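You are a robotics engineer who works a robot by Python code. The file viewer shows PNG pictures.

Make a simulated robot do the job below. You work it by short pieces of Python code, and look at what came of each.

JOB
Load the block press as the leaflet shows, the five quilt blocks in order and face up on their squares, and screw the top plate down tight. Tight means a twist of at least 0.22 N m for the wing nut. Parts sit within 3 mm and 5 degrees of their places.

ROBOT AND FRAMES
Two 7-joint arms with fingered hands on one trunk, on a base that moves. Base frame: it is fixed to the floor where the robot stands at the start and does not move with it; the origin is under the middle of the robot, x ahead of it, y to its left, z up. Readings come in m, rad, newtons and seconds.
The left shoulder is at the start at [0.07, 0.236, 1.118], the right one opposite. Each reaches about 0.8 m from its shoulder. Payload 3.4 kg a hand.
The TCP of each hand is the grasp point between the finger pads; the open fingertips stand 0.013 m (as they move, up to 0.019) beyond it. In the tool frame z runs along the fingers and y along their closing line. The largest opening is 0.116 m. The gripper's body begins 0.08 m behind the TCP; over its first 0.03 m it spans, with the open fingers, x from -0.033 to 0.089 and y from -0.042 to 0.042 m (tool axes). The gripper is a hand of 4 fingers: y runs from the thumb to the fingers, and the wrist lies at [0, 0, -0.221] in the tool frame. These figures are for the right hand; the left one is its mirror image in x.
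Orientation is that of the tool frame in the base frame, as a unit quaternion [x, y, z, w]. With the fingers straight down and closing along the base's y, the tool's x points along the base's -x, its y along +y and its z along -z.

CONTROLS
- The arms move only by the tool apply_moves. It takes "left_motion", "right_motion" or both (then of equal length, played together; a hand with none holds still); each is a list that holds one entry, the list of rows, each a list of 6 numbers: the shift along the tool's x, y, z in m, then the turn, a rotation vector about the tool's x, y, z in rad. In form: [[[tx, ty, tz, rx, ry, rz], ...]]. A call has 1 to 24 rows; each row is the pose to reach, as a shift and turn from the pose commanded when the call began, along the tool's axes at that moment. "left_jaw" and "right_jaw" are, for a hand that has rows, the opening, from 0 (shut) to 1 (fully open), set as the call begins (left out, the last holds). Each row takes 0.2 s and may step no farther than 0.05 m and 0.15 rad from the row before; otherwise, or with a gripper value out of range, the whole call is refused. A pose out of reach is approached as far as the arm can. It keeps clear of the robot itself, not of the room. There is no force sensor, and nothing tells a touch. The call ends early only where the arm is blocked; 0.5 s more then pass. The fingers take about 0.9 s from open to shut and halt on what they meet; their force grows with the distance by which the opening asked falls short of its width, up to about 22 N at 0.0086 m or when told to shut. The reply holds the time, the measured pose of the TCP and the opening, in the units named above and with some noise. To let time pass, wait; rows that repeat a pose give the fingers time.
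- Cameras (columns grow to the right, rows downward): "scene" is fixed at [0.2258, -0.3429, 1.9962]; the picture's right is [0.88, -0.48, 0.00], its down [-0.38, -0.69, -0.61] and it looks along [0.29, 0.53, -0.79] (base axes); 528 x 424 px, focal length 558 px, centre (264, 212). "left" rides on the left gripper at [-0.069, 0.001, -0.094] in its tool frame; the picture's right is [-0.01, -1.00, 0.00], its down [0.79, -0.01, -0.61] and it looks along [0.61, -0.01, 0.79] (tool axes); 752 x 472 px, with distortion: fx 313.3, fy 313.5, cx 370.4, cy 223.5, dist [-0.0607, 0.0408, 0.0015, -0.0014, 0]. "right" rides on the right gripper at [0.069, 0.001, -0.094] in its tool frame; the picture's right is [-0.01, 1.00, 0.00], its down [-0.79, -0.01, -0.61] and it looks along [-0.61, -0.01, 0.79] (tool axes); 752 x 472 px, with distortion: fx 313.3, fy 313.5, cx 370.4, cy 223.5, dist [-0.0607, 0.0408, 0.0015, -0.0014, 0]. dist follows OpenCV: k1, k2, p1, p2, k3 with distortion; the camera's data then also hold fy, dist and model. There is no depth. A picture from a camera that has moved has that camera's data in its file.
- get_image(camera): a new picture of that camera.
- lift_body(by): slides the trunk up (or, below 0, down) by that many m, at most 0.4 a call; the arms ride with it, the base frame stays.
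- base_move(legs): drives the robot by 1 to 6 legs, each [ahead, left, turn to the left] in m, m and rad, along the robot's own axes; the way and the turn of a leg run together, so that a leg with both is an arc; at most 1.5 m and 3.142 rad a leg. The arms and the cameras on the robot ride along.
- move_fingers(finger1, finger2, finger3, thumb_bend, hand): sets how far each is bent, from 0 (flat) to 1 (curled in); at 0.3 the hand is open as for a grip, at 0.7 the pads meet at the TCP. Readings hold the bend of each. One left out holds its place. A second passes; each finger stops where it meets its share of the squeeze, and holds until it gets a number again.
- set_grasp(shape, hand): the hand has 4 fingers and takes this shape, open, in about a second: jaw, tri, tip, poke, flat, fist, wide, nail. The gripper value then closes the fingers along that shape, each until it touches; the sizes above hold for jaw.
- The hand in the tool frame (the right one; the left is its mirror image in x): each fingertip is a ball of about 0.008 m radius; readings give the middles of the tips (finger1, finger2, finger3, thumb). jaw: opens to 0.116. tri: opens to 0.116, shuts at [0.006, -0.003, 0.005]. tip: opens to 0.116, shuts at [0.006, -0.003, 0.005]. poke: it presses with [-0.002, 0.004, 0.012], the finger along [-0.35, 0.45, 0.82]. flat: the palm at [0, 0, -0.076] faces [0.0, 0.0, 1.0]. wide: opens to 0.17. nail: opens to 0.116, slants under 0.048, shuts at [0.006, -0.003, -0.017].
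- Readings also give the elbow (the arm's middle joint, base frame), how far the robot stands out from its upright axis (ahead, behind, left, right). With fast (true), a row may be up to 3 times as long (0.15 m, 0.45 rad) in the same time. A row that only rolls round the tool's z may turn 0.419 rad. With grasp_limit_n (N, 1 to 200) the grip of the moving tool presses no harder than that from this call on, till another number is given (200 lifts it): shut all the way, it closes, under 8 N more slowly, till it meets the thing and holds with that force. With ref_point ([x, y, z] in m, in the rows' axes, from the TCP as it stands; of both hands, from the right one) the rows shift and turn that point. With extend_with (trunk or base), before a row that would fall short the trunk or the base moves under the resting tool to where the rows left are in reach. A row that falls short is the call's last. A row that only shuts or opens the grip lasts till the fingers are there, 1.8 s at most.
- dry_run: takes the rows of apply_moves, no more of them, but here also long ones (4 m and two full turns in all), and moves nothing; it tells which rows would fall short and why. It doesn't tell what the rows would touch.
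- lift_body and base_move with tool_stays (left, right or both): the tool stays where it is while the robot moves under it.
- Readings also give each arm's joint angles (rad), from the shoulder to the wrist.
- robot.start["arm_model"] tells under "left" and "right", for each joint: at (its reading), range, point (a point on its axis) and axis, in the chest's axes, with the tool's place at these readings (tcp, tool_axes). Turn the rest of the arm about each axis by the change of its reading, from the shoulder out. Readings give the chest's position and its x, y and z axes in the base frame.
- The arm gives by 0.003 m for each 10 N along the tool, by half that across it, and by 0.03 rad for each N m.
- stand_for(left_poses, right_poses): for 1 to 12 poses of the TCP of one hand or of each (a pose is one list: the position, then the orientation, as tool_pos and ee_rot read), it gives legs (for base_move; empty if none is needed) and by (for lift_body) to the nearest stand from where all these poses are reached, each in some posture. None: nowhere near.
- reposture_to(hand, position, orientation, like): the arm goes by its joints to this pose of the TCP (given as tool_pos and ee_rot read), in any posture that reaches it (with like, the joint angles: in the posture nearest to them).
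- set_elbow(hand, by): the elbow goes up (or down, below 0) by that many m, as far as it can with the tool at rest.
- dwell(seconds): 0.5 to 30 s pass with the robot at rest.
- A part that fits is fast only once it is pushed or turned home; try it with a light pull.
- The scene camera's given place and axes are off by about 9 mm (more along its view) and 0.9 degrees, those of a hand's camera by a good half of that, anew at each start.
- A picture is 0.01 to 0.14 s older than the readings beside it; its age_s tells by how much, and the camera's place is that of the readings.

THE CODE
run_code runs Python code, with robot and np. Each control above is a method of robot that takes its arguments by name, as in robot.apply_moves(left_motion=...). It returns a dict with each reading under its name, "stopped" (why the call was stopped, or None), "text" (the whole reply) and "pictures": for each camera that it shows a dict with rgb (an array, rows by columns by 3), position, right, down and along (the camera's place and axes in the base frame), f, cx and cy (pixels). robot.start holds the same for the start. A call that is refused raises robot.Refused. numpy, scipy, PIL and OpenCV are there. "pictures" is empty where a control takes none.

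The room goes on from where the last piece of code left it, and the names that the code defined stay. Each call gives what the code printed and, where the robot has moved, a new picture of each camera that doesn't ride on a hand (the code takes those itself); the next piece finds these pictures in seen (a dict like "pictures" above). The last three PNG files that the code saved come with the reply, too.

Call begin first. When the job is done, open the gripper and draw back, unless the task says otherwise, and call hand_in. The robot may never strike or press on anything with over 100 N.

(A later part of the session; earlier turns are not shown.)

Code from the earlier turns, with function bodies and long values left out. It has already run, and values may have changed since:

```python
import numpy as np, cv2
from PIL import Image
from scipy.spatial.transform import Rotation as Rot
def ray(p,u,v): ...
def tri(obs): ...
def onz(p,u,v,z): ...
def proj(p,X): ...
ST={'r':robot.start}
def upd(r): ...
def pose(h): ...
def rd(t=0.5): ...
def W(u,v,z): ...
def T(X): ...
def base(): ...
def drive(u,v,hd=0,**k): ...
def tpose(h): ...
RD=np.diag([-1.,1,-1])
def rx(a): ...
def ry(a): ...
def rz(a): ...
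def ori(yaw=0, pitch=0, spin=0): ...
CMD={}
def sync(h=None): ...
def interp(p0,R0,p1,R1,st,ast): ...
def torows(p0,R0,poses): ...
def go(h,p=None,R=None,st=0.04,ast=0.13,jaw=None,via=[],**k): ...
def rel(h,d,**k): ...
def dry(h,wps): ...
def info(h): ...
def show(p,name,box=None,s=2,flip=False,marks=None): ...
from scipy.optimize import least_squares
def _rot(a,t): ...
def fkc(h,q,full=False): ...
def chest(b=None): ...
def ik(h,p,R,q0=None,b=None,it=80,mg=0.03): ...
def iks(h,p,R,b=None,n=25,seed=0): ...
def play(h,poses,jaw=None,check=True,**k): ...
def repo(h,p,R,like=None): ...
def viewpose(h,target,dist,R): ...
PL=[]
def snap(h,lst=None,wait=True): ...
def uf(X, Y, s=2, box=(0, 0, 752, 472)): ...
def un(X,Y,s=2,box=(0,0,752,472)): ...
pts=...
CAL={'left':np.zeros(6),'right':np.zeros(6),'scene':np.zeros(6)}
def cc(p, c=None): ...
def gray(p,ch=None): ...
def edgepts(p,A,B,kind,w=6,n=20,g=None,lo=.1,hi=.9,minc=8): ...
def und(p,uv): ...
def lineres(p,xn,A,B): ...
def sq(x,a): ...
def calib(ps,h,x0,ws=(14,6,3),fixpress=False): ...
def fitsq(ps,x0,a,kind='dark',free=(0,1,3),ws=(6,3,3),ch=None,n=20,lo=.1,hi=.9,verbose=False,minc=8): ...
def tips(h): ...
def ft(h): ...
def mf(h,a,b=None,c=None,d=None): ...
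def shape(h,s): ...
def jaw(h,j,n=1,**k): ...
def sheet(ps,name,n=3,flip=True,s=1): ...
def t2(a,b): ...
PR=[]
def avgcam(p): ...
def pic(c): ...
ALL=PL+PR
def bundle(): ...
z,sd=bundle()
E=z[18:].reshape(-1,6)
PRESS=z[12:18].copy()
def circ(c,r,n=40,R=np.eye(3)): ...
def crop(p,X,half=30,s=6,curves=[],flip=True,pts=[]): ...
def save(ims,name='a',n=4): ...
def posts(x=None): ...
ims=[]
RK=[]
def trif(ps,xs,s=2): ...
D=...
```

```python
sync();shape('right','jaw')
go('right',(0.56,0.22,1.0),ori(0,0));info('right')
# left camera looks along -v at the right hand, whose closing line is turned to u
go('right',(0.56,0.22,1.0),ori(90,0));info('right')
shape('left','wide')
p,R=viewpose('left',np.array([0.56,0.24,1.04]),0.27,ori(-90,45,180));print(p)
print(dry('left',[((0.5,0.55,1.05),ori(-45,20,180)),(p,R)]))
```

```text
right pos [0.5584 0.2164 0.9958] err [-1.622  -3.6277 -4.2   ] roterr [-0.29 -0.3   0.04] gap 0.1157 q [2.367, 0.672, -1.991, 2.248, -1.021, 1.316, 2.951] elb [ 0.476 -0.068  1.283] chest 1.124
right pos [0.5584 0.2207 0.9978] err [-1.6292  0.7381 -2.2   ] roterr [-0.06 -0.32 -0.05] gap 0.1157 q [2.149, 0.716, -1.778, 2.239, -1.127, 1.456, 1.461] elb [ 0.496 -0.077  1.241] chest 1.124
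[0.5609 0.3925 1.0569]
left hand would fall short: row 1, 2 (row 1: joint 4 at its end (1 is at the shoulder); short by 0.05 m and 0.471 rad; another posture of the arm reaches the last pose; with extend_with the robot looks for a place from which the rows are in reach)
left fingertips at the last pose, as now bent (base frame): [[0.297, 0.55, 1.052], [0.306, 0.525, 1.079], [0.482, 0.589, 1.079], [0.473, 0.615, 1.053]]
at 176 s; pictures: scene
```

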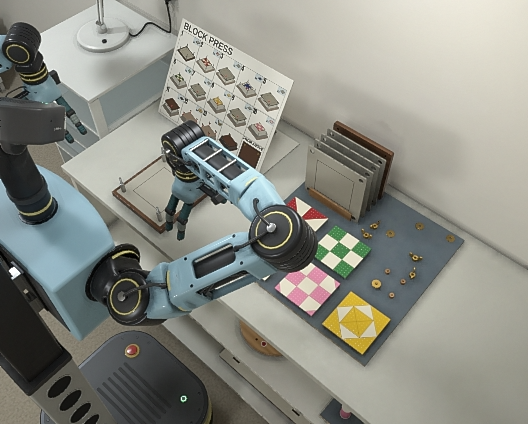

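```python
go('right',(0.64,0.18,1.02),ori(90,0))
p,R=viewpose('left',np.array([0.64,0.20,1.06]),0.27,ori(-90,45,180));print(p)
go('left',p,R,via=[((0.62,0.55,1.05),ori(-45,10,180))]);info('left');info('right')
def planeview(p,O,ex,ey,wx,wy,s=4000):
    # picture warped on a plane: columns along ex, rows along ey
    xs=np.arange(wx[0],wx[1],1/s);ys=np.arange(wy[0],wy[1],1/s);X,Y=np.meshgrid(xs,ys)
    uv=proj(cc(p),np.array(O)+np.outer(X.ravel(),ex)+np.outer(Y.ravel(),ey)).astype(np.float32)
    return cv2.remap(p['rgb'],uv[:,0].reshape(X.shape),uv[:,1].reshape(X.shape),cv2.INTER_CUBIC)
def grid(im,wx,wy,s,step=.01):
    im=im.copy()
    for x in np.arange(np.ceil(wx[0]/step),wx[1]/step):
        for y in np.arange(np.ceil(wy[0]/step),wy[1]/step):
            cv2.circle(im,(int(round((x*step-wx[0])*s)),int(round((y*step-wy[0])*s))),3 if x==0 or y==0 else 1,(255,0,0),-1)
    return im
FV=[];ims=[]
for sh,j in [('jaw',1),('jaw',.3),('jaw',0.03),('nail',.45),('nail',.3),('nail',0.1)]:
    if ST['r']['right_shape']!=sh: shape('right',sh)
    jaw('right',j);rd(1);ft('right');P=pic('left');tp,tR=tpose('right');FV.append((P,tp,tR))
    wx=(-.09,.09);wy=(-.10,.03)
    ims.append(grid(planeview(P,tp+tR@[-0.019,0,0],tR[:,1],tR[:,2],wx,wy,3000),wx,wy,3000))
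save(ims,n=3);shape('right','jaw');show(FV[2][0],'b',flip=True,s=1)
```

```text
[0.6409 0.3525 1.0769]
left pos [0.6407 0.3536 1.077 ] err [-0.224   1.0634  0.1054] roterr [ 0.24  0.31 -0.22] gap 0.1693 q [1.581, 0.918, -1.223, 2.005, 2.082, -1.187, -2.049] elb [0.484 0.754 1.136] chest 1.123
right pos [0.6399 0.1799 1.0192] err [-0.0843 -0.1157 -0.8   ] roterr [-0.12 -0.23 -0.05] gap 0.1157 q [2.131, 0.764, -1.815, 1.974, -1.154, 1.56, 1.169] elb [ 0.493 -0.088  1.233] chest 1.123
jaw gap 0.1157 bend [0.3, 0.3, 0.3, 0.3] [[19.0, 66.6, 3.9], [-19.1, 66.2, 4.0], [-19.3, -66.4, 4.1], [18.9, -65.9, 5.5]]
jaw gap 0.0339 bend [0.58, 0.58, 0.58, 0.58] [[19.0, 25.7, 4.8], [-18.9, 25.6, 5.0], [-19.2, -25.5, 4.2], [19.0, -26.5, 5.3]]
jaw gap 0.0031 bend [0.69, 0.69, 0.69, 0.69] [[18.9, 10.1, 4.7], [-18.8, 8.9, 5.4], [-19.3, -10.0, 4.7], [19.0, -9.7, 4.3]]
nail gap 0.0523 bend [0.55, 0.55, 0.55, 0.48] [[19.0, 32.6, -10.5], [-18.3, 32.4, -11.2], [-18.9, -32.0, -10.8], [19.2, -31.7, -9.9]]
nail gap 0.0344 bend [0.62, 0.62, 0.62, 0.48] [[18.7, 25.5, -16.9], [-19.3, 24.7, -16.6], [-19.1, -24.4, -17.7], [18.7, -25.1, -17.9]]
nail gap 0.0122 bend [0.72, 0.72, 0.72, 0.48] [[18.3, 14.2, -16.4], [-19.5, 13.8, -16.8], [-18.6, -14.8, -16.7], [18.6, -13.8, -18.1]]
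at 197 s; pictures: scene, a.png, b.png
```

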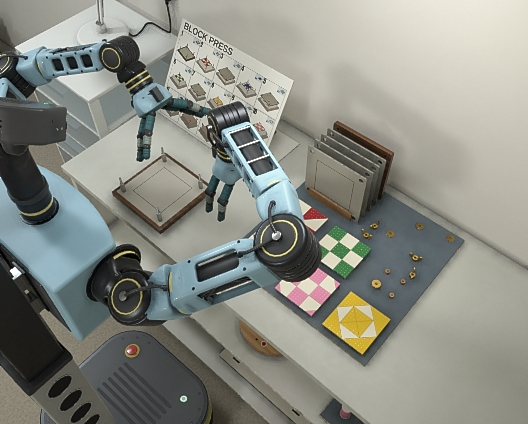

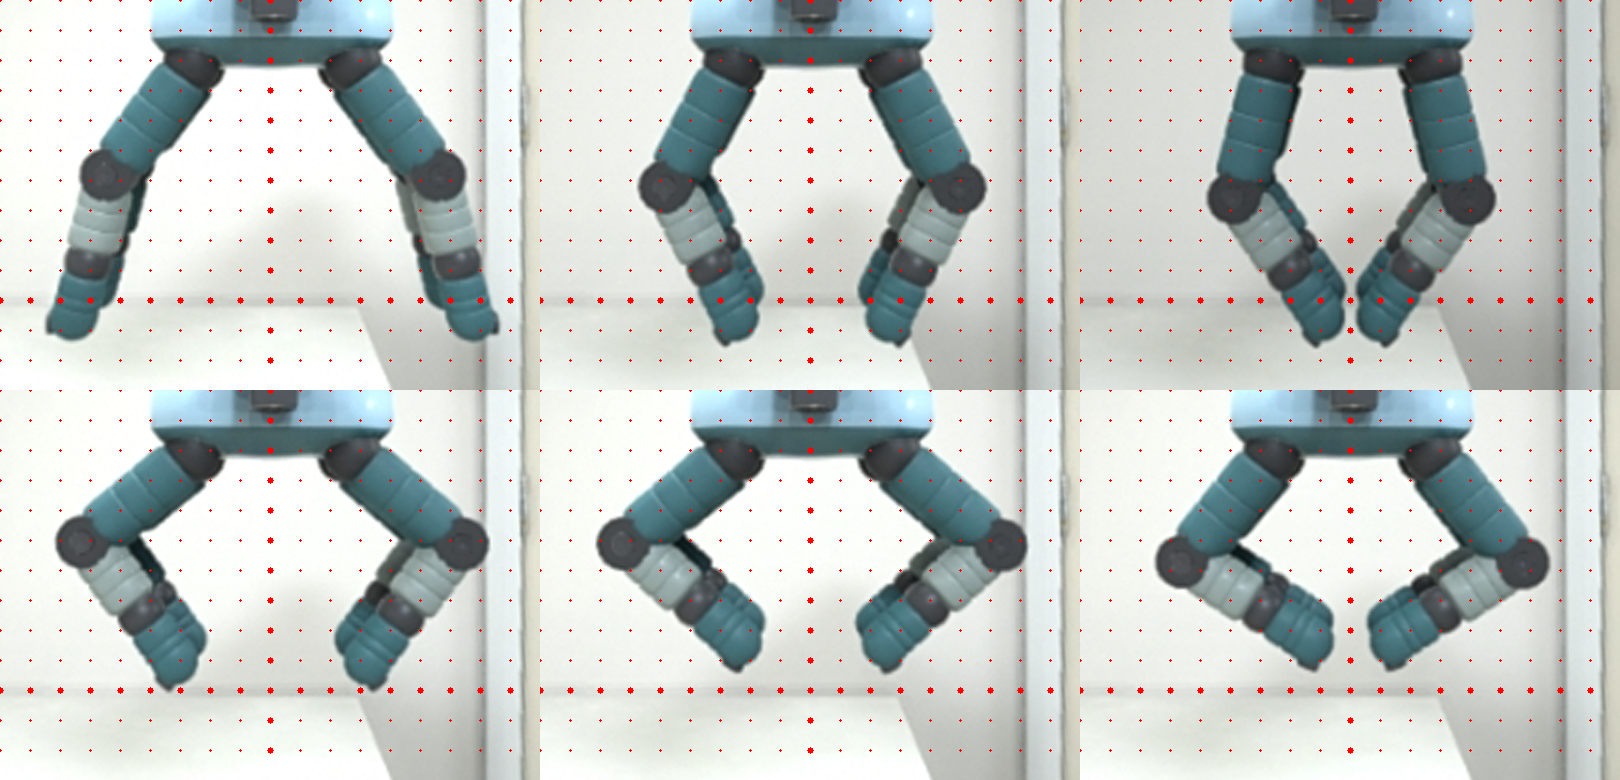

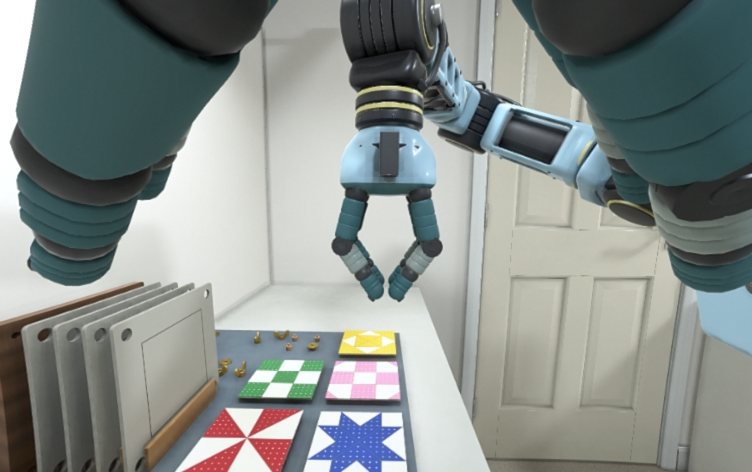

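```python
def msync(h):
    p=pic(h);CMD[h]=p['tool'];return p
sync();go('left',(0.52,0.70,1.05),ori(0,0,180),via=[((0.62,0.55,1.05),ori(-45,10,180))])
go('right',(0.64,0.12,1.0),ori(0,0));shape('right','wide')
drive(0.235,0.40);sync()
BV=[]
for p,R in [((0.60,0.12,0.87),ori(0,35)),((0.76,0.10,0.93),ori(0,-10)),((0.70,-0.04,0.95),ori(30,-15)),((0.66,0.16,0.95),ori(0,-25))]:
    go('right',p,R);P=snap('right',BV);info('right')
BL={'red':[0.8105,0.1245,0.7995,0.],'green':[0.805,-0.018,0.7995,0.],'blue':[0.668,0.124,.7995,0],'pink':[0.669,-0.018,.7995,0],'yellow':[0.669,-0.16,.7995,0]}
for k,xy in [('blue',(580,786)),('pink',(906,781)),('yellow',(1228,773)),('green',(878,501))]: print(k,onz(cc(RK[2]),*uf(*xy),.7995))
show(BV[0],'a',flip=True,box=(100,0,650,330),s=2.8)
```

```text
base [0.2364 0.3953 0.2827]
right hand would fall short: row 4, 5 (row 4: joint 4 at its end (1 is at the shoulder); short by 0.034 m and 0.122 rad; the last pose is in reach with the trunk moved by 0.1 m; with extend_with the robot looks for a place from which the rows are in reach)
right fingertips at the last pose, as now bent (base frame): [[0.471, 0.395, 0.867], [0.498, 0.408, 0.891], [0.563, 0.23, 0.89], [0.534, 0.219, 0.869]]
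Traceback (most recent call last):
  File "code30", line 9, in <module>
    go('right',p,R);P=snap('right',BV);info('right')
    ~~^^^^^^^^^^^^^
  File "code6", line 42, in go
    return play(h,ps,jaw,**k)
  File "code11", line 8, in play
    if 'every row is in reach' not in t: print(t); raise RuntimeError('dry run refuses')
                                                   ^^^^^^^^^^^^^^^^^^^^^^^^^^^^^^^^^^^^^
RuntimeError: dry run refuses
at 206 s; pictures: scene
```

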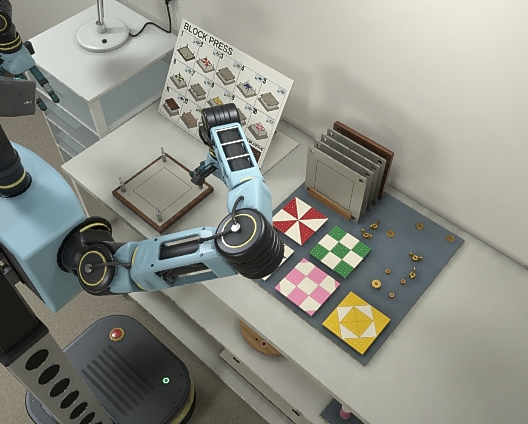

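```python
for p,R in [((0.69,0.06,0.86),ori(0,22)),((0.76,0.10,0.93),ori(0,-10)),((0.70,-0.04,0.95),ori(30,-15)),((0.66,0.16,0.95),ori(0,-25))]:
    go('right',p,R);P=snap('right',BV);info('right')
BL={'red':[0.8105,0.1245,0.7995,0.],'green':[0.805,-0.018,0.7995,0.],'blue':[0.668,0.124,.7995,0],'pink':[0.669,-0.018,.7995,0],'yellow':[0.669,-0.16,.7995,0]}
for k,xy in [('blue',(580,786)),('pink',(906,781)),('yellow',(1228,773)),('green',(878,501))]:
    X=onz(cc(RK[2]),*uf(*xy),.7995);BL[k][:2]=X[:2]
for k in BL:
    x,e,n=fitsq(BV[1:]+RK[2:],BL[k],0.115,kind='edge',free=(0,1,2,3,4),ch=(1,0,0),ws=(4,3,2),minc=15);print(k,x,e,n);BL[k]=x
show(BV[0],'a',flip=True,box=(100,40,650,300),s=2.8)
```

```text
right pos [0.6925 0.0566 0.8596] err [ 2.5078 -3.4407 -0.4   ] roterr [-0.01  0.11  0.06] gap 0.1694 q [2.042, 1.489, -2.243, 2.157, -1.915, 1.089, 2.327] elb [ 0.358 -0.105  1.126] chest 1.121
right pos [0.7618 0.0974 0.9304] err [ 1.7655 -2.563   0.4   ] roterr [ 0.23 -0.02 -0.13] gap 0.1694 q [1.93, 0.775, -2.042, 1.29, -1.189, 1.595, 2.007] elb [ 0.512 -0.006  1.179] chest 1.117
right pos [ 0.7001 -0.0416  0.9513] err [ 0.1082 -1.5573  1.3   ] roterr [ 0.02 -0.04 -0.02] gap 0.1694 q [2.059, 1.082, -2.11, 1.403, -1.401, 1.763, 1.306] elb [ 0.448 -0.066  1.174] chest 1.12
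right pos [0.6597 0.1565 0.9499] err [-0.2872 -3.4968 -0.1   ] roterr [ 0.1  -0.02  0.16] gap 0.1694 q [1.984, 0.813, -2.035, 1.588, -1.011, 1.752, 2.267] elb [ 0.504 -0.016  1.191] chest 1.119
red [0.8103 0.1243 0.7996 0.2246 0.1141] 0.27 320
green [ 0.8056 -0.0172  0.7989  0.0785  0.1142] 0.27 206
blue [0.6709 0.1266 0.7999 0.1976 0.114 ] 0.2 255
pink [ 0.6712 -0.0184  0.7993  0.1924  0.1141] 0.16 259
yellow [ 0.6716 -0.1636  0.7995  0.249   0.1142] 0.11 156
at 215 s; pictures: scene, a.png
```

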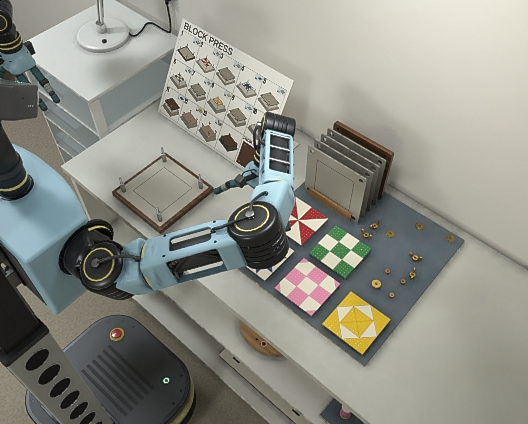

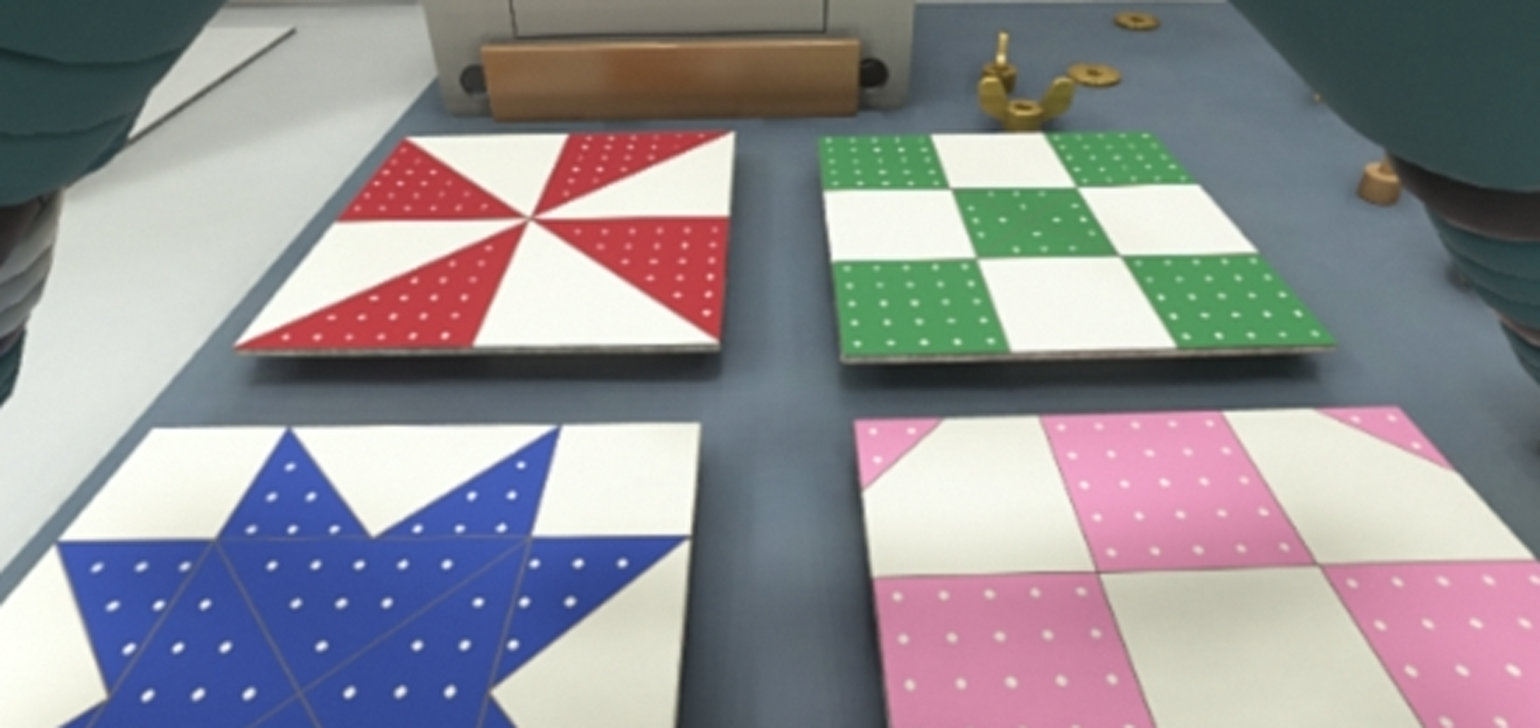

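```python
def goto(h,p,R,n=1,**k):
    go(h,p,R,**k)
    for i in range(n):
        msync(h);e=np.linalg.norm(CMD[h][0]-p);ea=np.degrees(np.linalg.norm(Rot.from_matrix(CMD[h][1].T@R).as_rotvec()))
        if e>0.0007 or ea>0.25: go(h,p,R,check=False)
def blockfit(P,x0,free=(0,1,3),ws=(6,3,2),**k): return fitsq([P],x0,0.1141,kind='edge',free=free,ch=(1,0,0),ws=ws,minc=15,**k)
def over_block(k):
    x=BL[k];R=ori(x[3])
    go('right',(x[0],x[1],0.90),R,jaw=0.73);goto('right',np.array([x[0],x[1],0.825]),R)
    P=snap('right');y,e,n=blockfit(P,x);tp,tR=P['tool'];print('block seen',y,e,n,'tool',tp,'d',(y[:2]-tp[:2])*1000)
    return P,y
P,y=over_block('red');ft('right');info('right')
save([crop(P,(376,236),(376,236),1.5,[sq(y,.114)+sq(y,.114)[:1]])])
```

```text
block seen [0.8105 0.1244 0.7996 0.2581 0.1141] 0.47 77 tool [0.8106 0.1238 0.8246] d [-0.1057  0.6258]
wide gap 0.1254 bend [0.26, 0.26, 0.26, 0.31] [[19.4, 69.9, 2.4], [-19.2, 70.4, 2.0], [-19.1, -70.4, 3.2], [19.2, -69.6, 1.7]]
right pos [0.8117 0.1241 0.8244] err [ 1.41   -0.2259 -0.6   ] roterr [-0.36 -0.05  0.4 ] gap 0.1254 q [1.714, 0.665, -2.065, 1.204, -1.314, 1.237, 2.035] elb [0.54  0.017 1.137] chest 1.119
at 219 s; pictures: scene, a.png
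```

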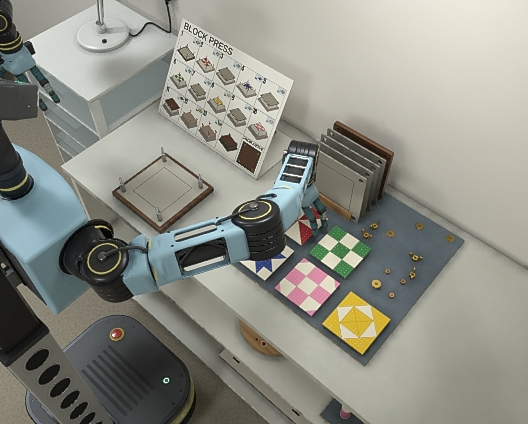

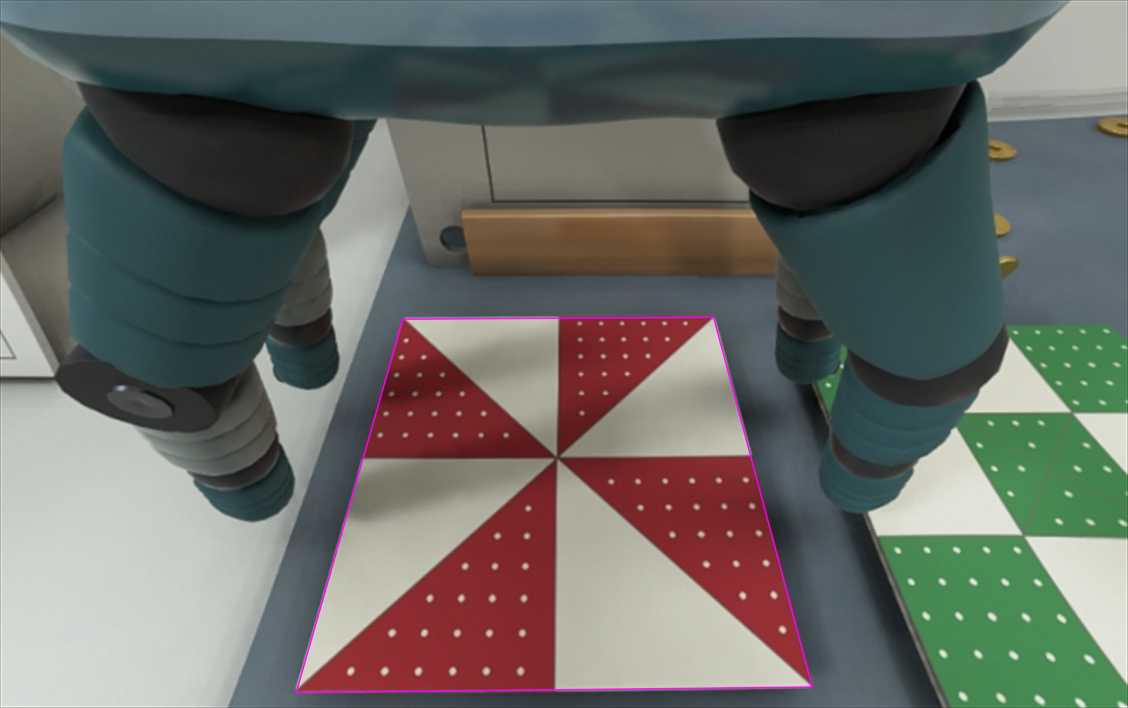

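```python
def grab_block(k,y):
    R=ori(y[3]);msync('right');go('right',(y[0],y[1],0.8025),R,st=0.008);P=snap('right')
    z,e,n=blockfit(P,y,free=(0,1,2,3),ws=(4,2));print('at grip: block-tool',(z[:3]-P['tool'][0])*1000,e,n,'tool z',P['tool'][0][2])
    jaw('right',0.0,n=2,grasp_limit_n=8);rd();ft('right')
    rel('right',(0,0,0.03),st=0.006);P=snap('right');ft('right')
    return P
def fit6(P,X0,R0,a,kind,ws=(5,3,2),ch=None,minc=10,n=20,lo=.06,hi=.94,extra=None):
    # free 6-dof pose of a square of side a (centre X, axes R)
    q=cc(P);g=gray(P,ch);X=np.array(X0,float);R=R0.copy();loc=np.array([[1,1,0],[-1,1,0],[-1,-1,0],[1,-1,0]])*a/2
    for w in ws:
        K=X+loc@R.T;obs=[und(q,edgepts(q,K[i],K[(i+1)%4],kind,w=w,g=g,n=n,lo=lo,hi=hi,minc=minc)) for i in range(4)]
        def f(z):
            K=X+z[:3]+loc@(R@Rot.from_rotvec(z[3:]).as_matrix()).T
            return np.concatenate([lineres(q,obs[i],K[i],K[(i+1)%4]) for i in range(4)]+[z[:3]/.02,z[3:]/.2])
        s=least_squares(f,np.zeros(6),loss='cauchy',f_scale=.4,x_scale=[.001]*3+[.01]*3);X=X+s.x[:3];R=R@Rot.from_rotvec(s.x[3:]).as_matrix()
    return X,R,round(float(np.median(np.abs(s.fun[:-6]))),2),[len(o) for o in obs]
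def outline(X,R,a): return X+np.array([[1,1,0],[-1,1,0],[-1,-1,0],[1,-1,0],[1,1,0]])*a/2@R.T
def eul(R): return Rot.from_matrix(R).as_euler('xyz',degrees=True).round(2)
def held_block(P):
    tp,tR=P['tool'];X,R,e,n=fit6(P,tp+[0,0,-.003],tR@RD,.1141,'edge',ch=(1,0,0),minc=15)
    print('held: d',(X-tp)*1000,'eul',eul(R),e,n);return X,R
P=grab_block('red',y);X,R=held_block(P)
save([crop(P,(376,236),(376,236),1.5,[outline(X,R,.114)])])
```

```text
at grip: block-tool [-0.0052 -0.6176 -0.7675] 0.22 77 tool z 0.8009006652035547
wide gap 0.1127 bend [0.32, 0.32, 0.32, 0.31] [[19.1, 63.9, 5.1], [-18.8, 63.1, 5.3], [-20.2, -63.4, 5.4], [19.1, -63.1, 5.3]]
wide gap 0.1129 bend [0.32, 0.32, 0.32, 0.31] [[19.1, 63.9, 5.1], [-18.8, 63.1, 5.3], [-20.2, -63.4, 5.4], [19.1, -63.1, 5.3]]
held: d [-0.3856  0.3641 -2.766 ] eul [ 0.18 -0.54  0.4 ] 0.17 [13, 20, 16, 20]
at 224 s; pictures: scene, a.png
```

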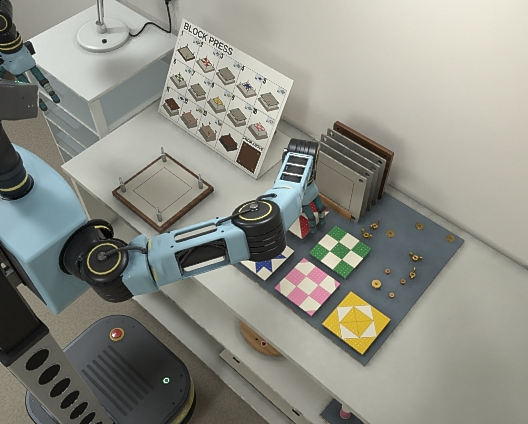

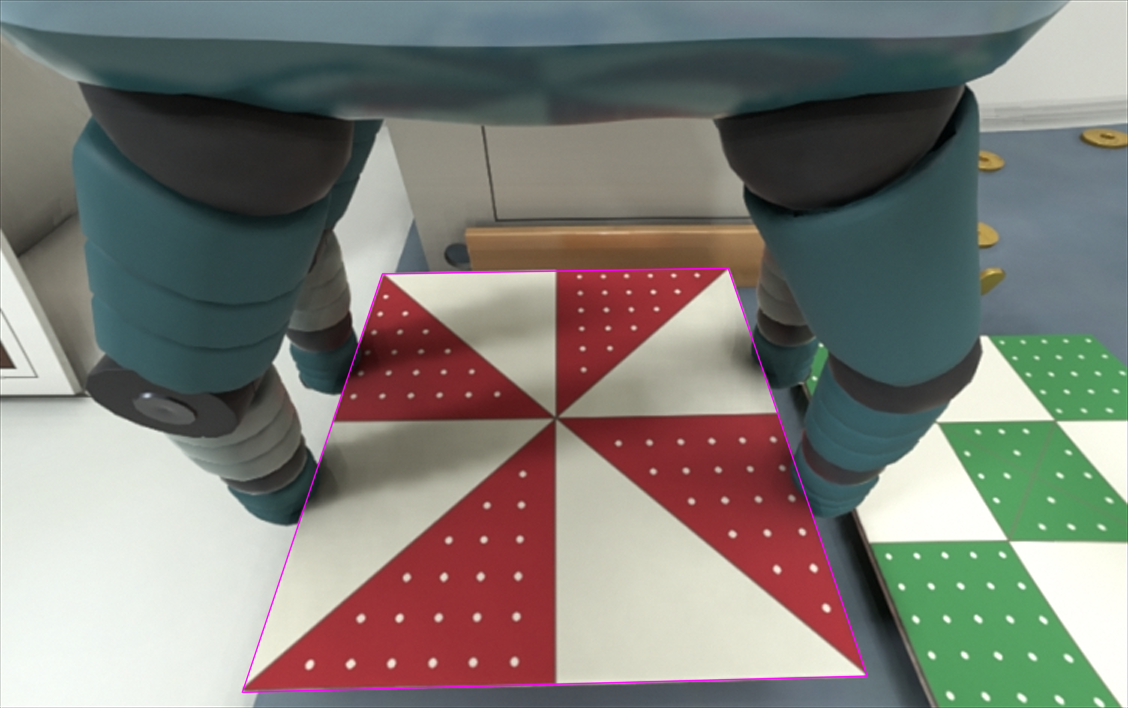

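```python
PC=PRESS[:3].copy();PYAW=PRESS[3]
def carry_block(level):
    p=CMD['right'][0];go('right',(p[0],p[1],0.91),None,st=.02)
    go('right',(PC[0],PC[1],0.90),ori(PYAW),via=[((0.68,0.25,0.91),None)],st=.03)
    P=snap('right');X,R=held_block(P);info('right');return P,X,R
def pressloc(P,level=0,ws=(5,3,2),free=(0,1,3)):
    # the press as this picture sees it: paper or card outline and printed square at the given level
    x0=np.r_[PC+[0,0,level],PYAW]
    return fitsq([P],x0,0.1804,kind='edge',free=free,ws=ws,n=30,lo=.05,hi=.95,minc=25)
P,X,R=carry_block(0);x,e,n=pressloc(P);print(x,e,n)
save([crop(P,(376,236),(376,236),1.5,[outline(X,R,.114),outline(x[:3],rz(x[3]),.18)]+[circ(c+[0,0,.055],.003) for c in posts(x)])])
```

```text
held: d [ 0.005   0.589  -3.1662] eul [ 0.4   0.63 -0.35] 0.13 [16, 16, 14, 20]
right pos [0.6486 0.4734 0.8987] err [ 2.9654  0.0697 -1.3   ] roterr [ 0.32 -0.17  0.01] gap 0.1121 q [1.887, 0.031, -1.888, 1.531, -1.232, 1.285, 2.99] elb [0.568 0.184 1.196] chest 1.119
[0.6476 0.4736 0.8001 0.103  0.1804] 0.53 10
at 229 s; pictures: scene, a.png
```

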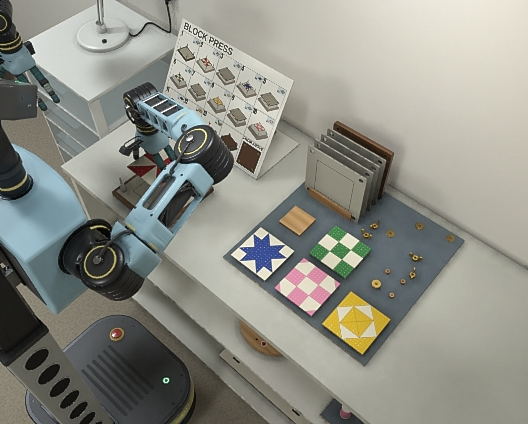

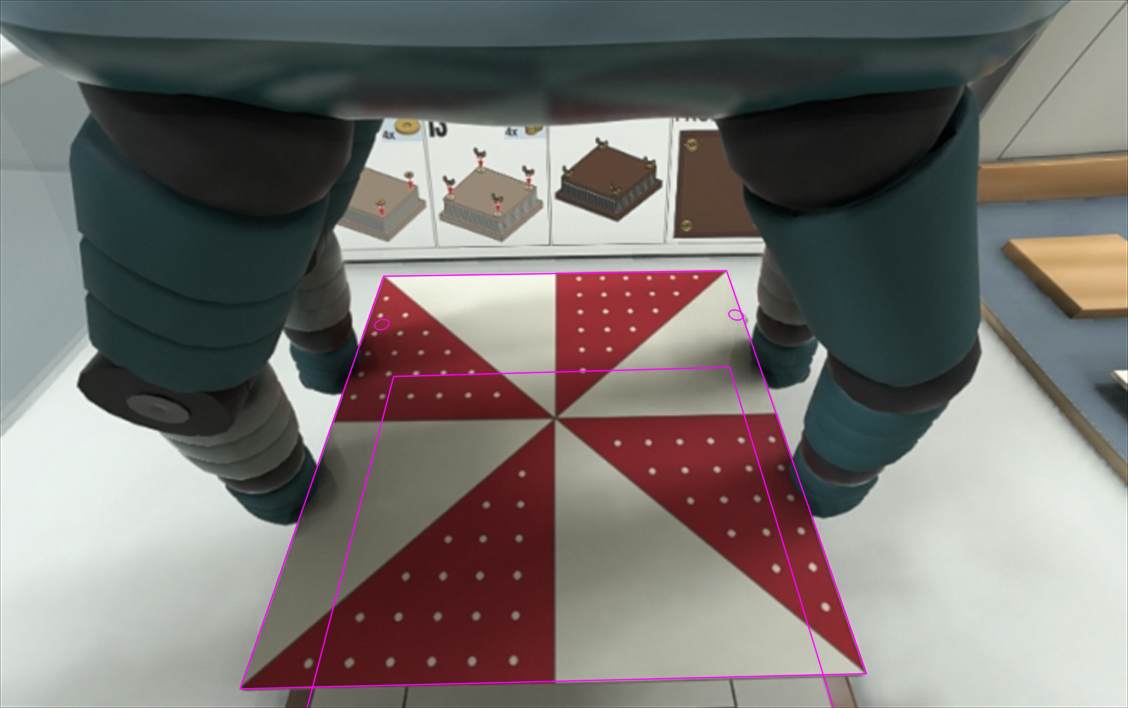

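```python
def inhand(P,X,R):
    tp,tR=P['tool'];return tR.T@(X-tp),tR.T@R
def toolfor(Xg,Rg,ih):
    R=Rg@ih[1].T;return np.array(Xg)-R@ih[0],R
IH=inhand(P,X,R)
def lower_block(level,IH):
    p,R=toolfor(PC+[0,0,level+0.020],rz(PYAW),IH);goto('right',p,R,st=.015)
    P=snap('right');X,R=held_block(P);x,e,n=pressloc(P,level);print('press seen',x,e,n,'block-press',(X-x[:3])*1000,eul(R)[2]-x[3]);info('right')
    return P,X,R,x
P,X,R,x=lower_block(0,IH)
save([crop(P,(376,236),(376,236),1.5,[outline(X,R,.114),outline(x[:3],rz(x[3]),.18)]+[circ(c+[0,0,.055],.003) for c in posts(x)])])
```

```text
held: d [-0.0016  0.5959 -3.3622] eul [-0.29 -0.37 -0.44] 0.12 [14, 14, 12, 20]
press seen [ 0.6459  0.4736  0.8001 -0.5611  0.1804] 0.04 48 block-press [ 0.2389 -0.2585 20.2725] 0.12113219664786173
right pos [0.6475 0.4727 0.8232] err [ 1.9136 -0.0299 -0.023 ] roterr [-0.25 -0.39  0.14] gap 0.1121 q [1.852, -0.059, -2.086, 1.513, -1.244, 1.08, 3.009] elb [0.573 0.209 1.182] chest 1.118
at 232 s; pictures: scene, a.png
```

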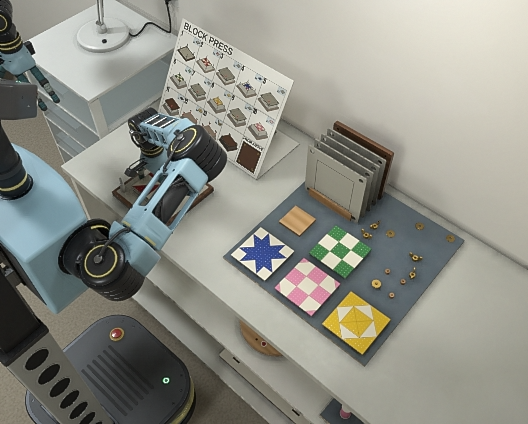

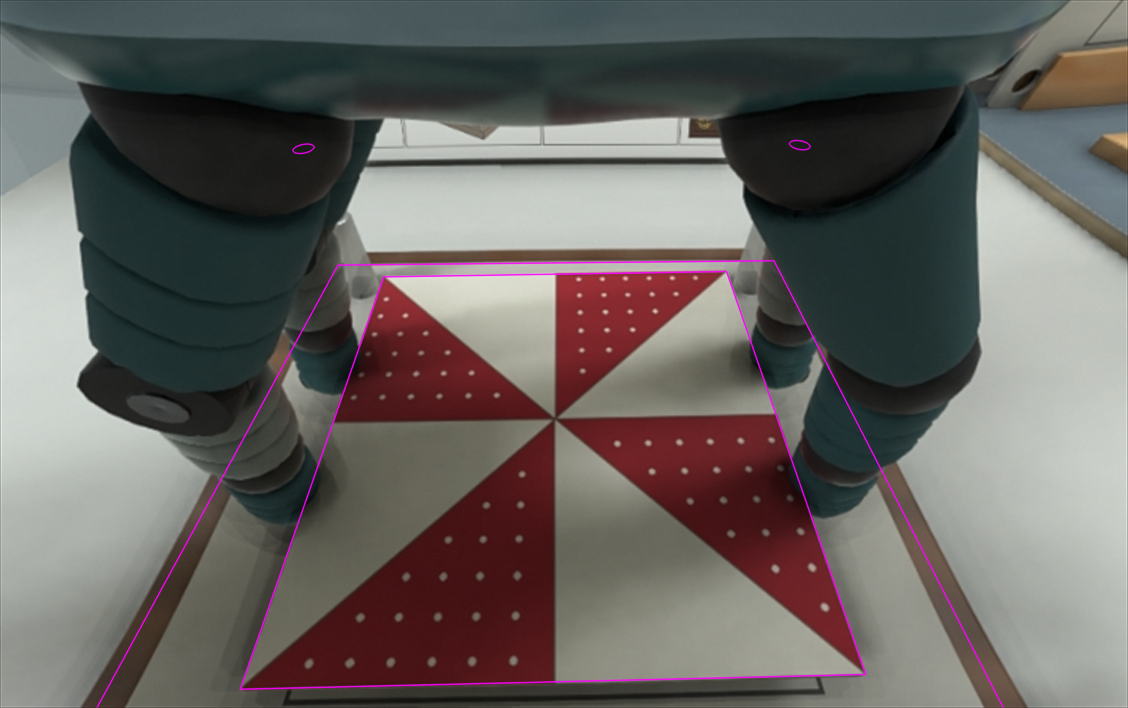

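```python
def outline(X,R,a,n=12):
    K=np.array([[1,1,0],[-1,1,0],[-1,-1,0],[1,-1,0],[1,1,0]])*a/2
    return X+np.vstack([np.linspace(K[i],K[i+1],n) for i in range(4)])@R.T
def drop_block(level,P,X,x):
    d=x[:3]-X;dz=PC[2]+level+0.0140-P['tool'][0][2]
    rel('right',(d[0],d[1],dz),st=.004,check=False)
    jaw('right',0.675,n=2);jaw('right',0.73,n=2);rd()
    rel('right',(0,0,0.07),st=.015)
def check_block(level,t=0.003):
    p,R=viewpose('right',PC+[0,0,level],0.23,ori(20,-22));go('right',p,R,jaw=1.0);P=snap('right')
    x,e,n=pressloc(P,level,free=(0,1,2,3));y,e2,n2=blockfit(P,np.r_[x[:2],x[2]+t,x[3]],free=(0,1,3),ws=(5,3,2))
    print('press',x,e,n);print('block-press mm',(y[:3]-x[:3])*1000,'deg',y[3]-x[3],e2,n2)
    save([crop(P,x[:3],170,2.4,[outline(y[:3],rz(y[3]),.1141),outline(x[:3],rz(x[3]),.18)])]);return P,x,y
drop_block(0,P,X,x);P,x,y=check_block(0)
```

```text
press [ 0.6451  0.473   0.7997 -0.5862  0.1804] 0.05 106
block-press mm [-1.0889  0.3925  3.    ] deg 0.9106115573797782 0.45 70
at 238 s; pictures: scene, a.png
```

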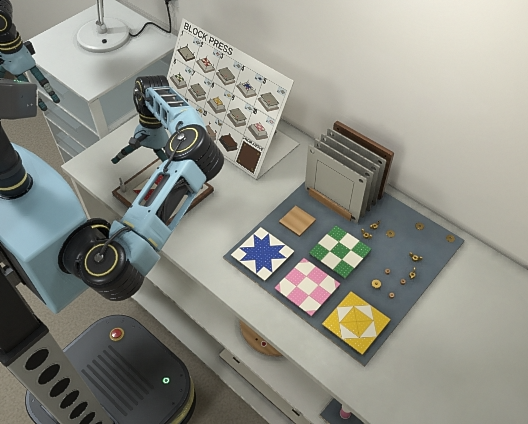

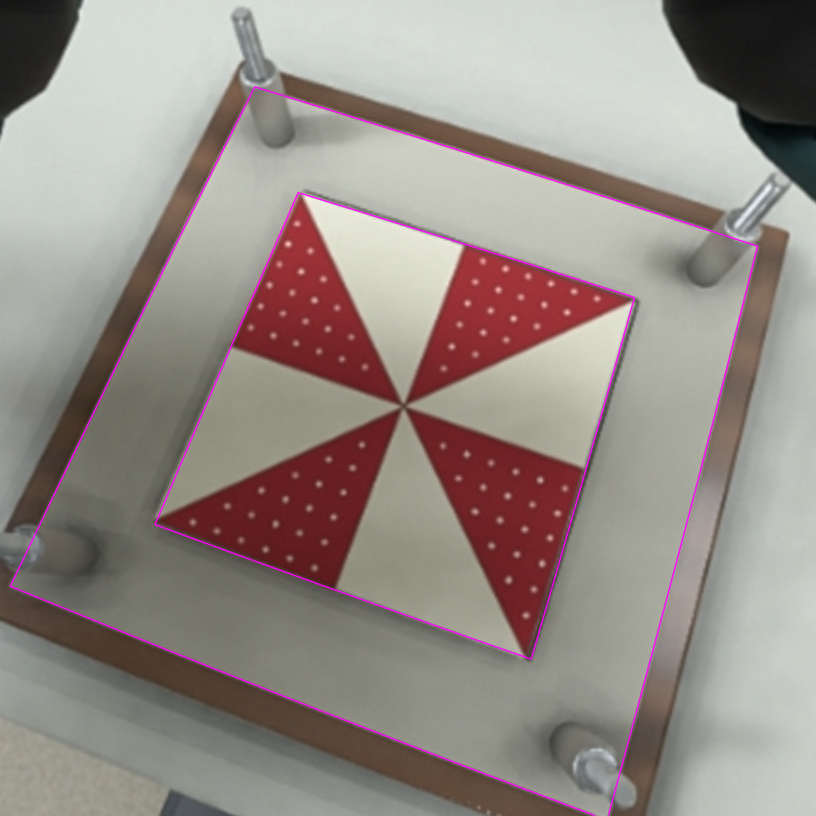

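```python
S=0.1141/2
SEAM={'red':[((-1,0),(1,0)),((0,-1),(0,1)),((-1,-1),(1,1)),((-1,1),(1,-1))],
'green':[((-1,a),(1,a)) for a in(-1/3,1/3)]+[((a,-1),(a,1)) for a in(-1/3,1/3)],
'blue':[((s*1,t*.5),(s*.5,t*.5)) for s in(-1,1) for t in(-1,1)]+[((t*.5,s*1),(t*.5,s*.5)) for s in(-1,1) for t in(-1,1)]+[((s*1,t*.5),(s*.5,0)) for s in(-1,1) for t in(-1,1)]+[((t*.5,s*1),(0,s*.5)) for s in(-1,1) for t in(-1,1)],
'yellow':[((s*.5,t*.5),(s*1,0)) for s in(-1,1) for t in(-1,1)]+[((s*.5,t*.5),(0,t*1)) for s in(-1,1) for t in(-1,1)]+[((s*.5,-.5),(s*.5,.5)) for s in(-1,1)]+[((-.5,s*.5),(.5,s*.5)) for s in(-1,1)]}
SEAM['pink']=SEAM['green']
def seamfit(P,k,x0,free=(0,1,2,3),ws=(5,3,2)):
    q=cc(P);g=gray(P,(0,1,0) if k in('red','pink') else (0,0,1) if k=='yellow' else (1,0,0));x=np.array(x0[:4],float);free=list(free)
    def segs(x): R=rz(x[3]);return [(x[:3]+R@np.r_[a,0]*S,x[:3]+R@np.r_[b,0]*S) for a,b in SEAM[k]]
    for w in ws:
        obs=[und(q,edgepts(q,A,B,'edge',w=w,g=g,n=max(6,int(np.linalg.norm(A-B)/.004)),lo=.1,hi=.9,minc=15)) for A,B in segs(x)]
        def f(z):
            y=x.copy();y[free]=z;return np.concatenate([lineres(q,o,A,B) for o,(A,B) in zip(obs,segs(y))])
        s=least_squares(f,x[free],loss='cauchy',f_scale=.5,x_scale=np.array([.001,.001,.001,.3])[free]);x[free]=s.x
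    return x,round(float(np.median(np.abs(s.fun))),2),len(s.fun)
y2,e,n=seamfit(P,'red',y,free=(0,1,3));print((y2[:3]-x[:3])*1000,y2[3]-x[3],e,n)
p,R=viewpose('right',PC,0.23,ori(110,-10));go('right',p,R);P2=snap('right');x2,e,n=pressloc(P2,0,free=(0,1,2,3));print(x2,e,n)
for t in(.002,.003,.004):
    a=seamfit(P,'red',np.r_[y[:2],x[2]+t,y[3]],free=(0,1,3))[0];b=seamfit(P2,'red',np.r_[x2[:2],x2[2]+t,y[3]],free=(0,1,3))[0];print(t,(a[:2]-x[:2])*1000,(b[:2]-x2[:2])*1000,a[3]-x[3],b[3]-x2[3])
```

```text
[-1.1516  0.714   3.    ] 0.15915419839430606 0.06 136
[ 0.6456  0.4742  0.8007 -0.5635  0.1804] 0.05 117
0.002 [-0.9199  0.8194] [-1.3286  1.1874] 0.15925892891405713 0.15252344484768127
0.003 [-1.1516  0.714 ] [-1.1474  0.7285] 0.15915419839430606 0.152575473073234
0.004 [-1.383   0.6081] [-0.9667  0.2692] 0.1600545118500336 0.15294097209192697
at 242 s; pictures: scene
```

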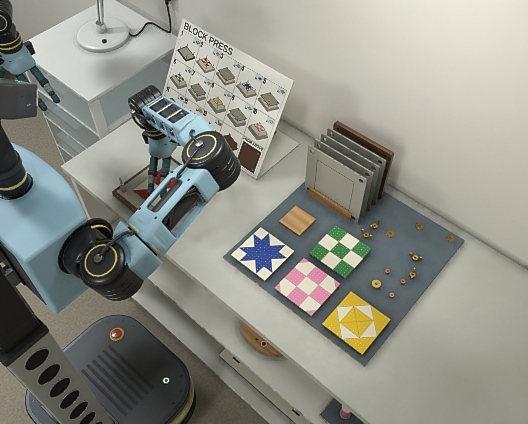

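```python
def vtool(P,level=0,free=(0,1,2,3)):
    x,e,n=pressloc(P,level,free=free,ws=(4,2));tp,tR=P['tool'];Rz=rz(PYAW-x[3])
    return PC+[0,0,level]+Rz@(tp-x[:3]),Rz@tR,x,e,n
go('right',(PC[0],PC[1],0.90),ori(PYAW+90),jaw=0.6);goto('right',np.array([PC[0],PC[1],0.826]),ori(PYAW+90),st=.015);ft('right')
def meas(k,level,P=None):
    P=P or snap('right');tp,tR,x,e,n=vtool(P,level);y,e2,n2=seamfit(P,k,np.r_[x[:2],x[2]+.003,x[3]],free=(0,1,3))
    print('tool-press',((tp-PC-[0,0,level])*1000).round(2),e,n,'block',((y[:2]-x[:2])*1000).round(2),round(y[3]-x[3],2),e2,n2,'tipz',tips('right')[:,2].mean().round(4));return P,tp,y[:3]-x[:3]
P,tp,d=meas('red',0)
save([crop(P,(376,236),(376,236),1.2)])
```

```text
wide gap 0.1035 bend [0.35, 0.35, 0.35, 0.34] [[18.7, 59.0, 5.1], [-19.1, 58.5, 5.1], [-18.9, -59.0, 5.4], [18.7, -58.7, 5.4]]
tool-press [ 0.77 -1.18 26.16] 0.04 50 block [-1.13  0.76] 0.12 0.1 136 tipz 0.0052
at 246 s; pictures: scene, a.png
```

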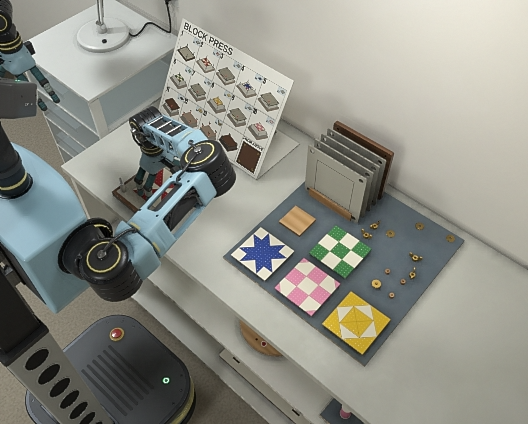

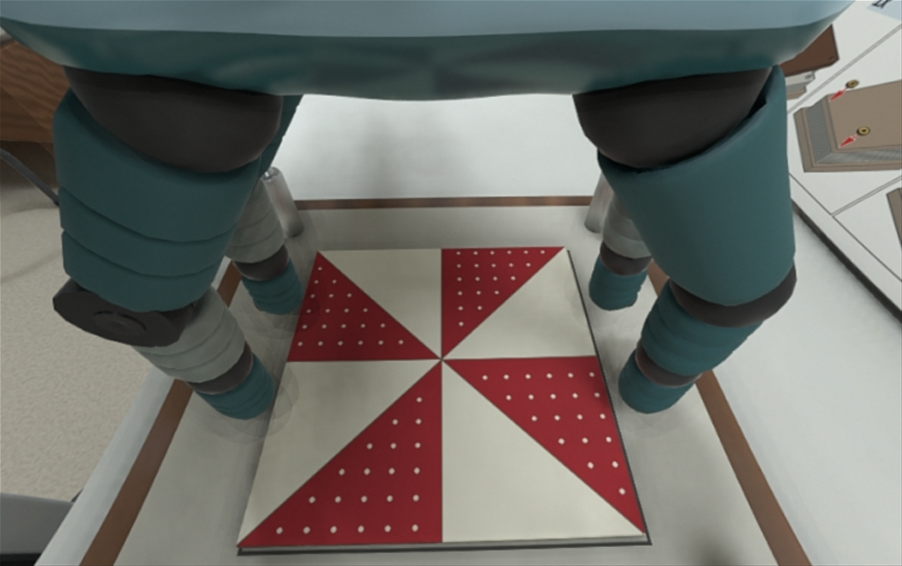

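```python
jaw('right',0.46);rd();ft('right');P,tp,d=meas('red',0)
rel('right',(0,0,0.0195-(tp[2]-PC[2])),check=False);P,tp,d=meas('red',0)
for i in range(4):
    rel('right',(0,0,-.001),check=False);P,tp,d=meas('red',0)
```

```text
wide gap 0.0794 bend [0.43, 0.43, 0.43, 0.43] [[19.1, 46.8, 5.4], [-18.8, 47.2, 4.4], [-18.7, -47.2, 4.4], [19.3, -47.4, 4.9]]
tool-press [ 0.75 -1.17 26.15] 0.05 54 block [-1.14  0.77] 0.13 0.1 136 tipz 0.0048
tool-press [ 0.99 -0.93 19.75] 0.07 54 block [-1.11  0.68] 0.1 0.11 136 tipz 0.0048
tool-press [ 1.26 -0.63 18.09] 0.05 55 block [-1.1   0.67] 0.09 0.11 136 tipz 0.0048
tool-press [ 1.39 -1.25 17.04] 0.05 53 block [-1.1   0.71] 0.07 0.1 136 tipz 0.0048
tool-press [ 0.81 -1.68 15.66] 0.05 50 block [-1.14  0.7 ] 0.15 0.11 136 tipz 0.0048
tool-press [ 0.96 -1.54 15.59] 0.06 50 block [-1.12  0.74] 0.12 0.11 136 tipz 0.0048
at 253 s; pictures: scene
```

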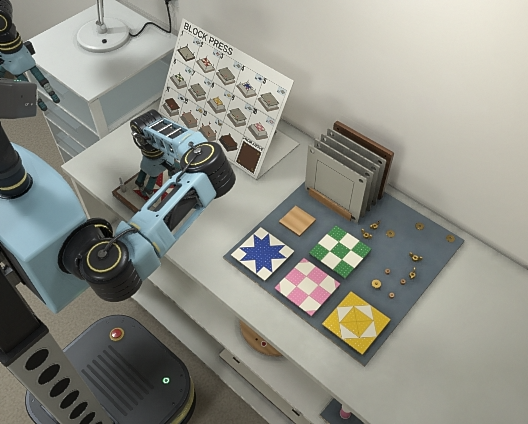

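```python
for i in range(3):
    if np.linalg.norm(d[:2])<0.0004: break
    rel('right',(-d[0],-d[1],0),check=False);P,tp,d=meas('red',0)
```

```text
tool-press [ 1.44 -1.65 15.42] 0.04 51 block [-1.09  0.66] 0.12 0.1 136 tipz 0.0046
tool-press [ 1.99 -1.98 15.27] 0.05 52 block [-1.08  0.54] 0.08 0.11 136 tipz 0.0043
tool-press [ 3.92 -2.33 14.94] 0.08 57 block [-0.99  0.63] 0.13 0.1 136 tipz 0.004
at 257 s; pictures: scene
```

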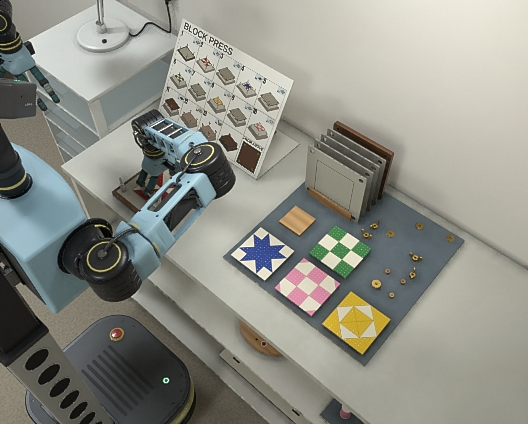

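```python
ft('right');rel('right',(0,0,.008),check=False);jaw('right',0.735);P,tp,d=meas('red',0);ft('right');print(vtool(P)[2])
def vgo(h,target,tp,**k): return rel(h,np.array(target)-tp,check=False,**k)
vgo('right',PC+[0,0,0.0142],tp);P,tp,d=meas('red',0)
vgo('right',PC+[0,0,0.0140],tp);P,tp,d=meas('red',0)
jaw('right',0.0,n=2,grasp_limit_n=3);P,tp,d=meas('red',0);ft('right')
```

```text
wide gap 0.0767 bend [0.44, 0.43, 0.43, 0.43] [[19.0, 46.5, 4.0], [-19.2, 47.6, 4.2], [-19.0, -48.7, 3.6], [19.6, -47.2, 4.2]]
tool-press [ 3.75 -2.48 22.55] 0.06 49 block [-1.05  0.54] 0.08 0.1 136 tipz 0.002
wide gap 0.1251 bend [0.26, 0.26, 0.26, 0.3] [[18.8, 69.4, 2.1], [-18.2, 70.2, 2.0], [-18.6, -70.3, 2.5], [19.2, -71.6, 1.2]]
[ 0.646   0.4738  0.8009 -0.497   0.1804]
tool-press [ 0.7  -0.61 13.23] 0.05 45 block [-1.    0.57] 0.09 0.11 136 tipz 0.002
tool-press [-0.5  -0.03 15.1 ] 0.06 45 block [-0.97  0.52] 0.07 0.11 136 tipz 0.002
tool-press [-0.62  0.12 15.42] 0.06 51 block [1.35 0.18] -0.49 0.1 135 tipz 0.0044
wide gap 0.0615 bend [0.5, 0.45, 0.47, 0.5] [[18.8, 37.4, 3.7], [-19.3, 44.1, 3.9], [-18.8, -42.5, 4.9], [19.2, -36.8, 4.9]]
at 263 s; pictures: scene
```

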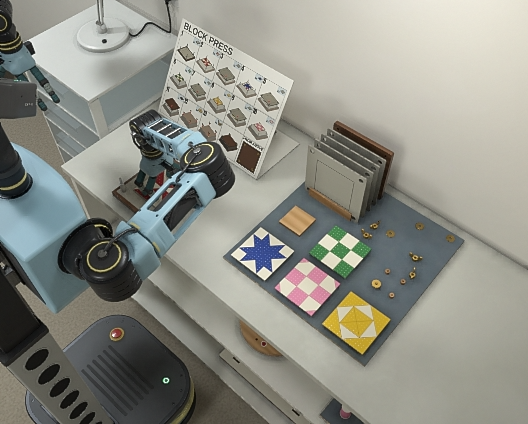

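```python
rel('right',(0,0,.06),st=.01,check=False);ft('right')
def check_block(k,level,yaw=110):
    p,R=viewpose('right',PC+[0,0,level],0.23,ori(yaw,-15));go('right',p,R,jaw=1.0,grasp_limit_n=200);P=snap('right')
    x,e,n=pressloc(P,level,free=(0,1,2,3));y,e2,n2=seamfit(P,k,np.r_[x[:2],x[2]+.003,x[3]],free=(0,1,3))
    print('below',x,e,n);print('block-below mm',(y[:3]-x[:3])*1000,'deg',y[3]-x[3],e2,n2)
    save([crop(P,x[:3],170,2,[outline(y[:3],rz(y[3]),.1141),outline(x[:3],rz(x[3]),.18)])]);return P,x,y
P,x,y=check_block('red',0)
```

```text
wide gap 0.0085 bend [0.67, 0.62, 0.65, 0.69] [[19.3, 12.6, 5.1], [-19.6, 19.1, 4.2], [-19.2, -14.9, 5.0], [18.8, -8.7, 5.5]]
below [ 0.645   0.4736  0.8006 -0.5295  0.1804] 0.06 112
block-below mm [1.4588 0.1474 3.    ] deg -0.5371861213958724 0.05 136
at 267 s; pictures: scene, a.png
```

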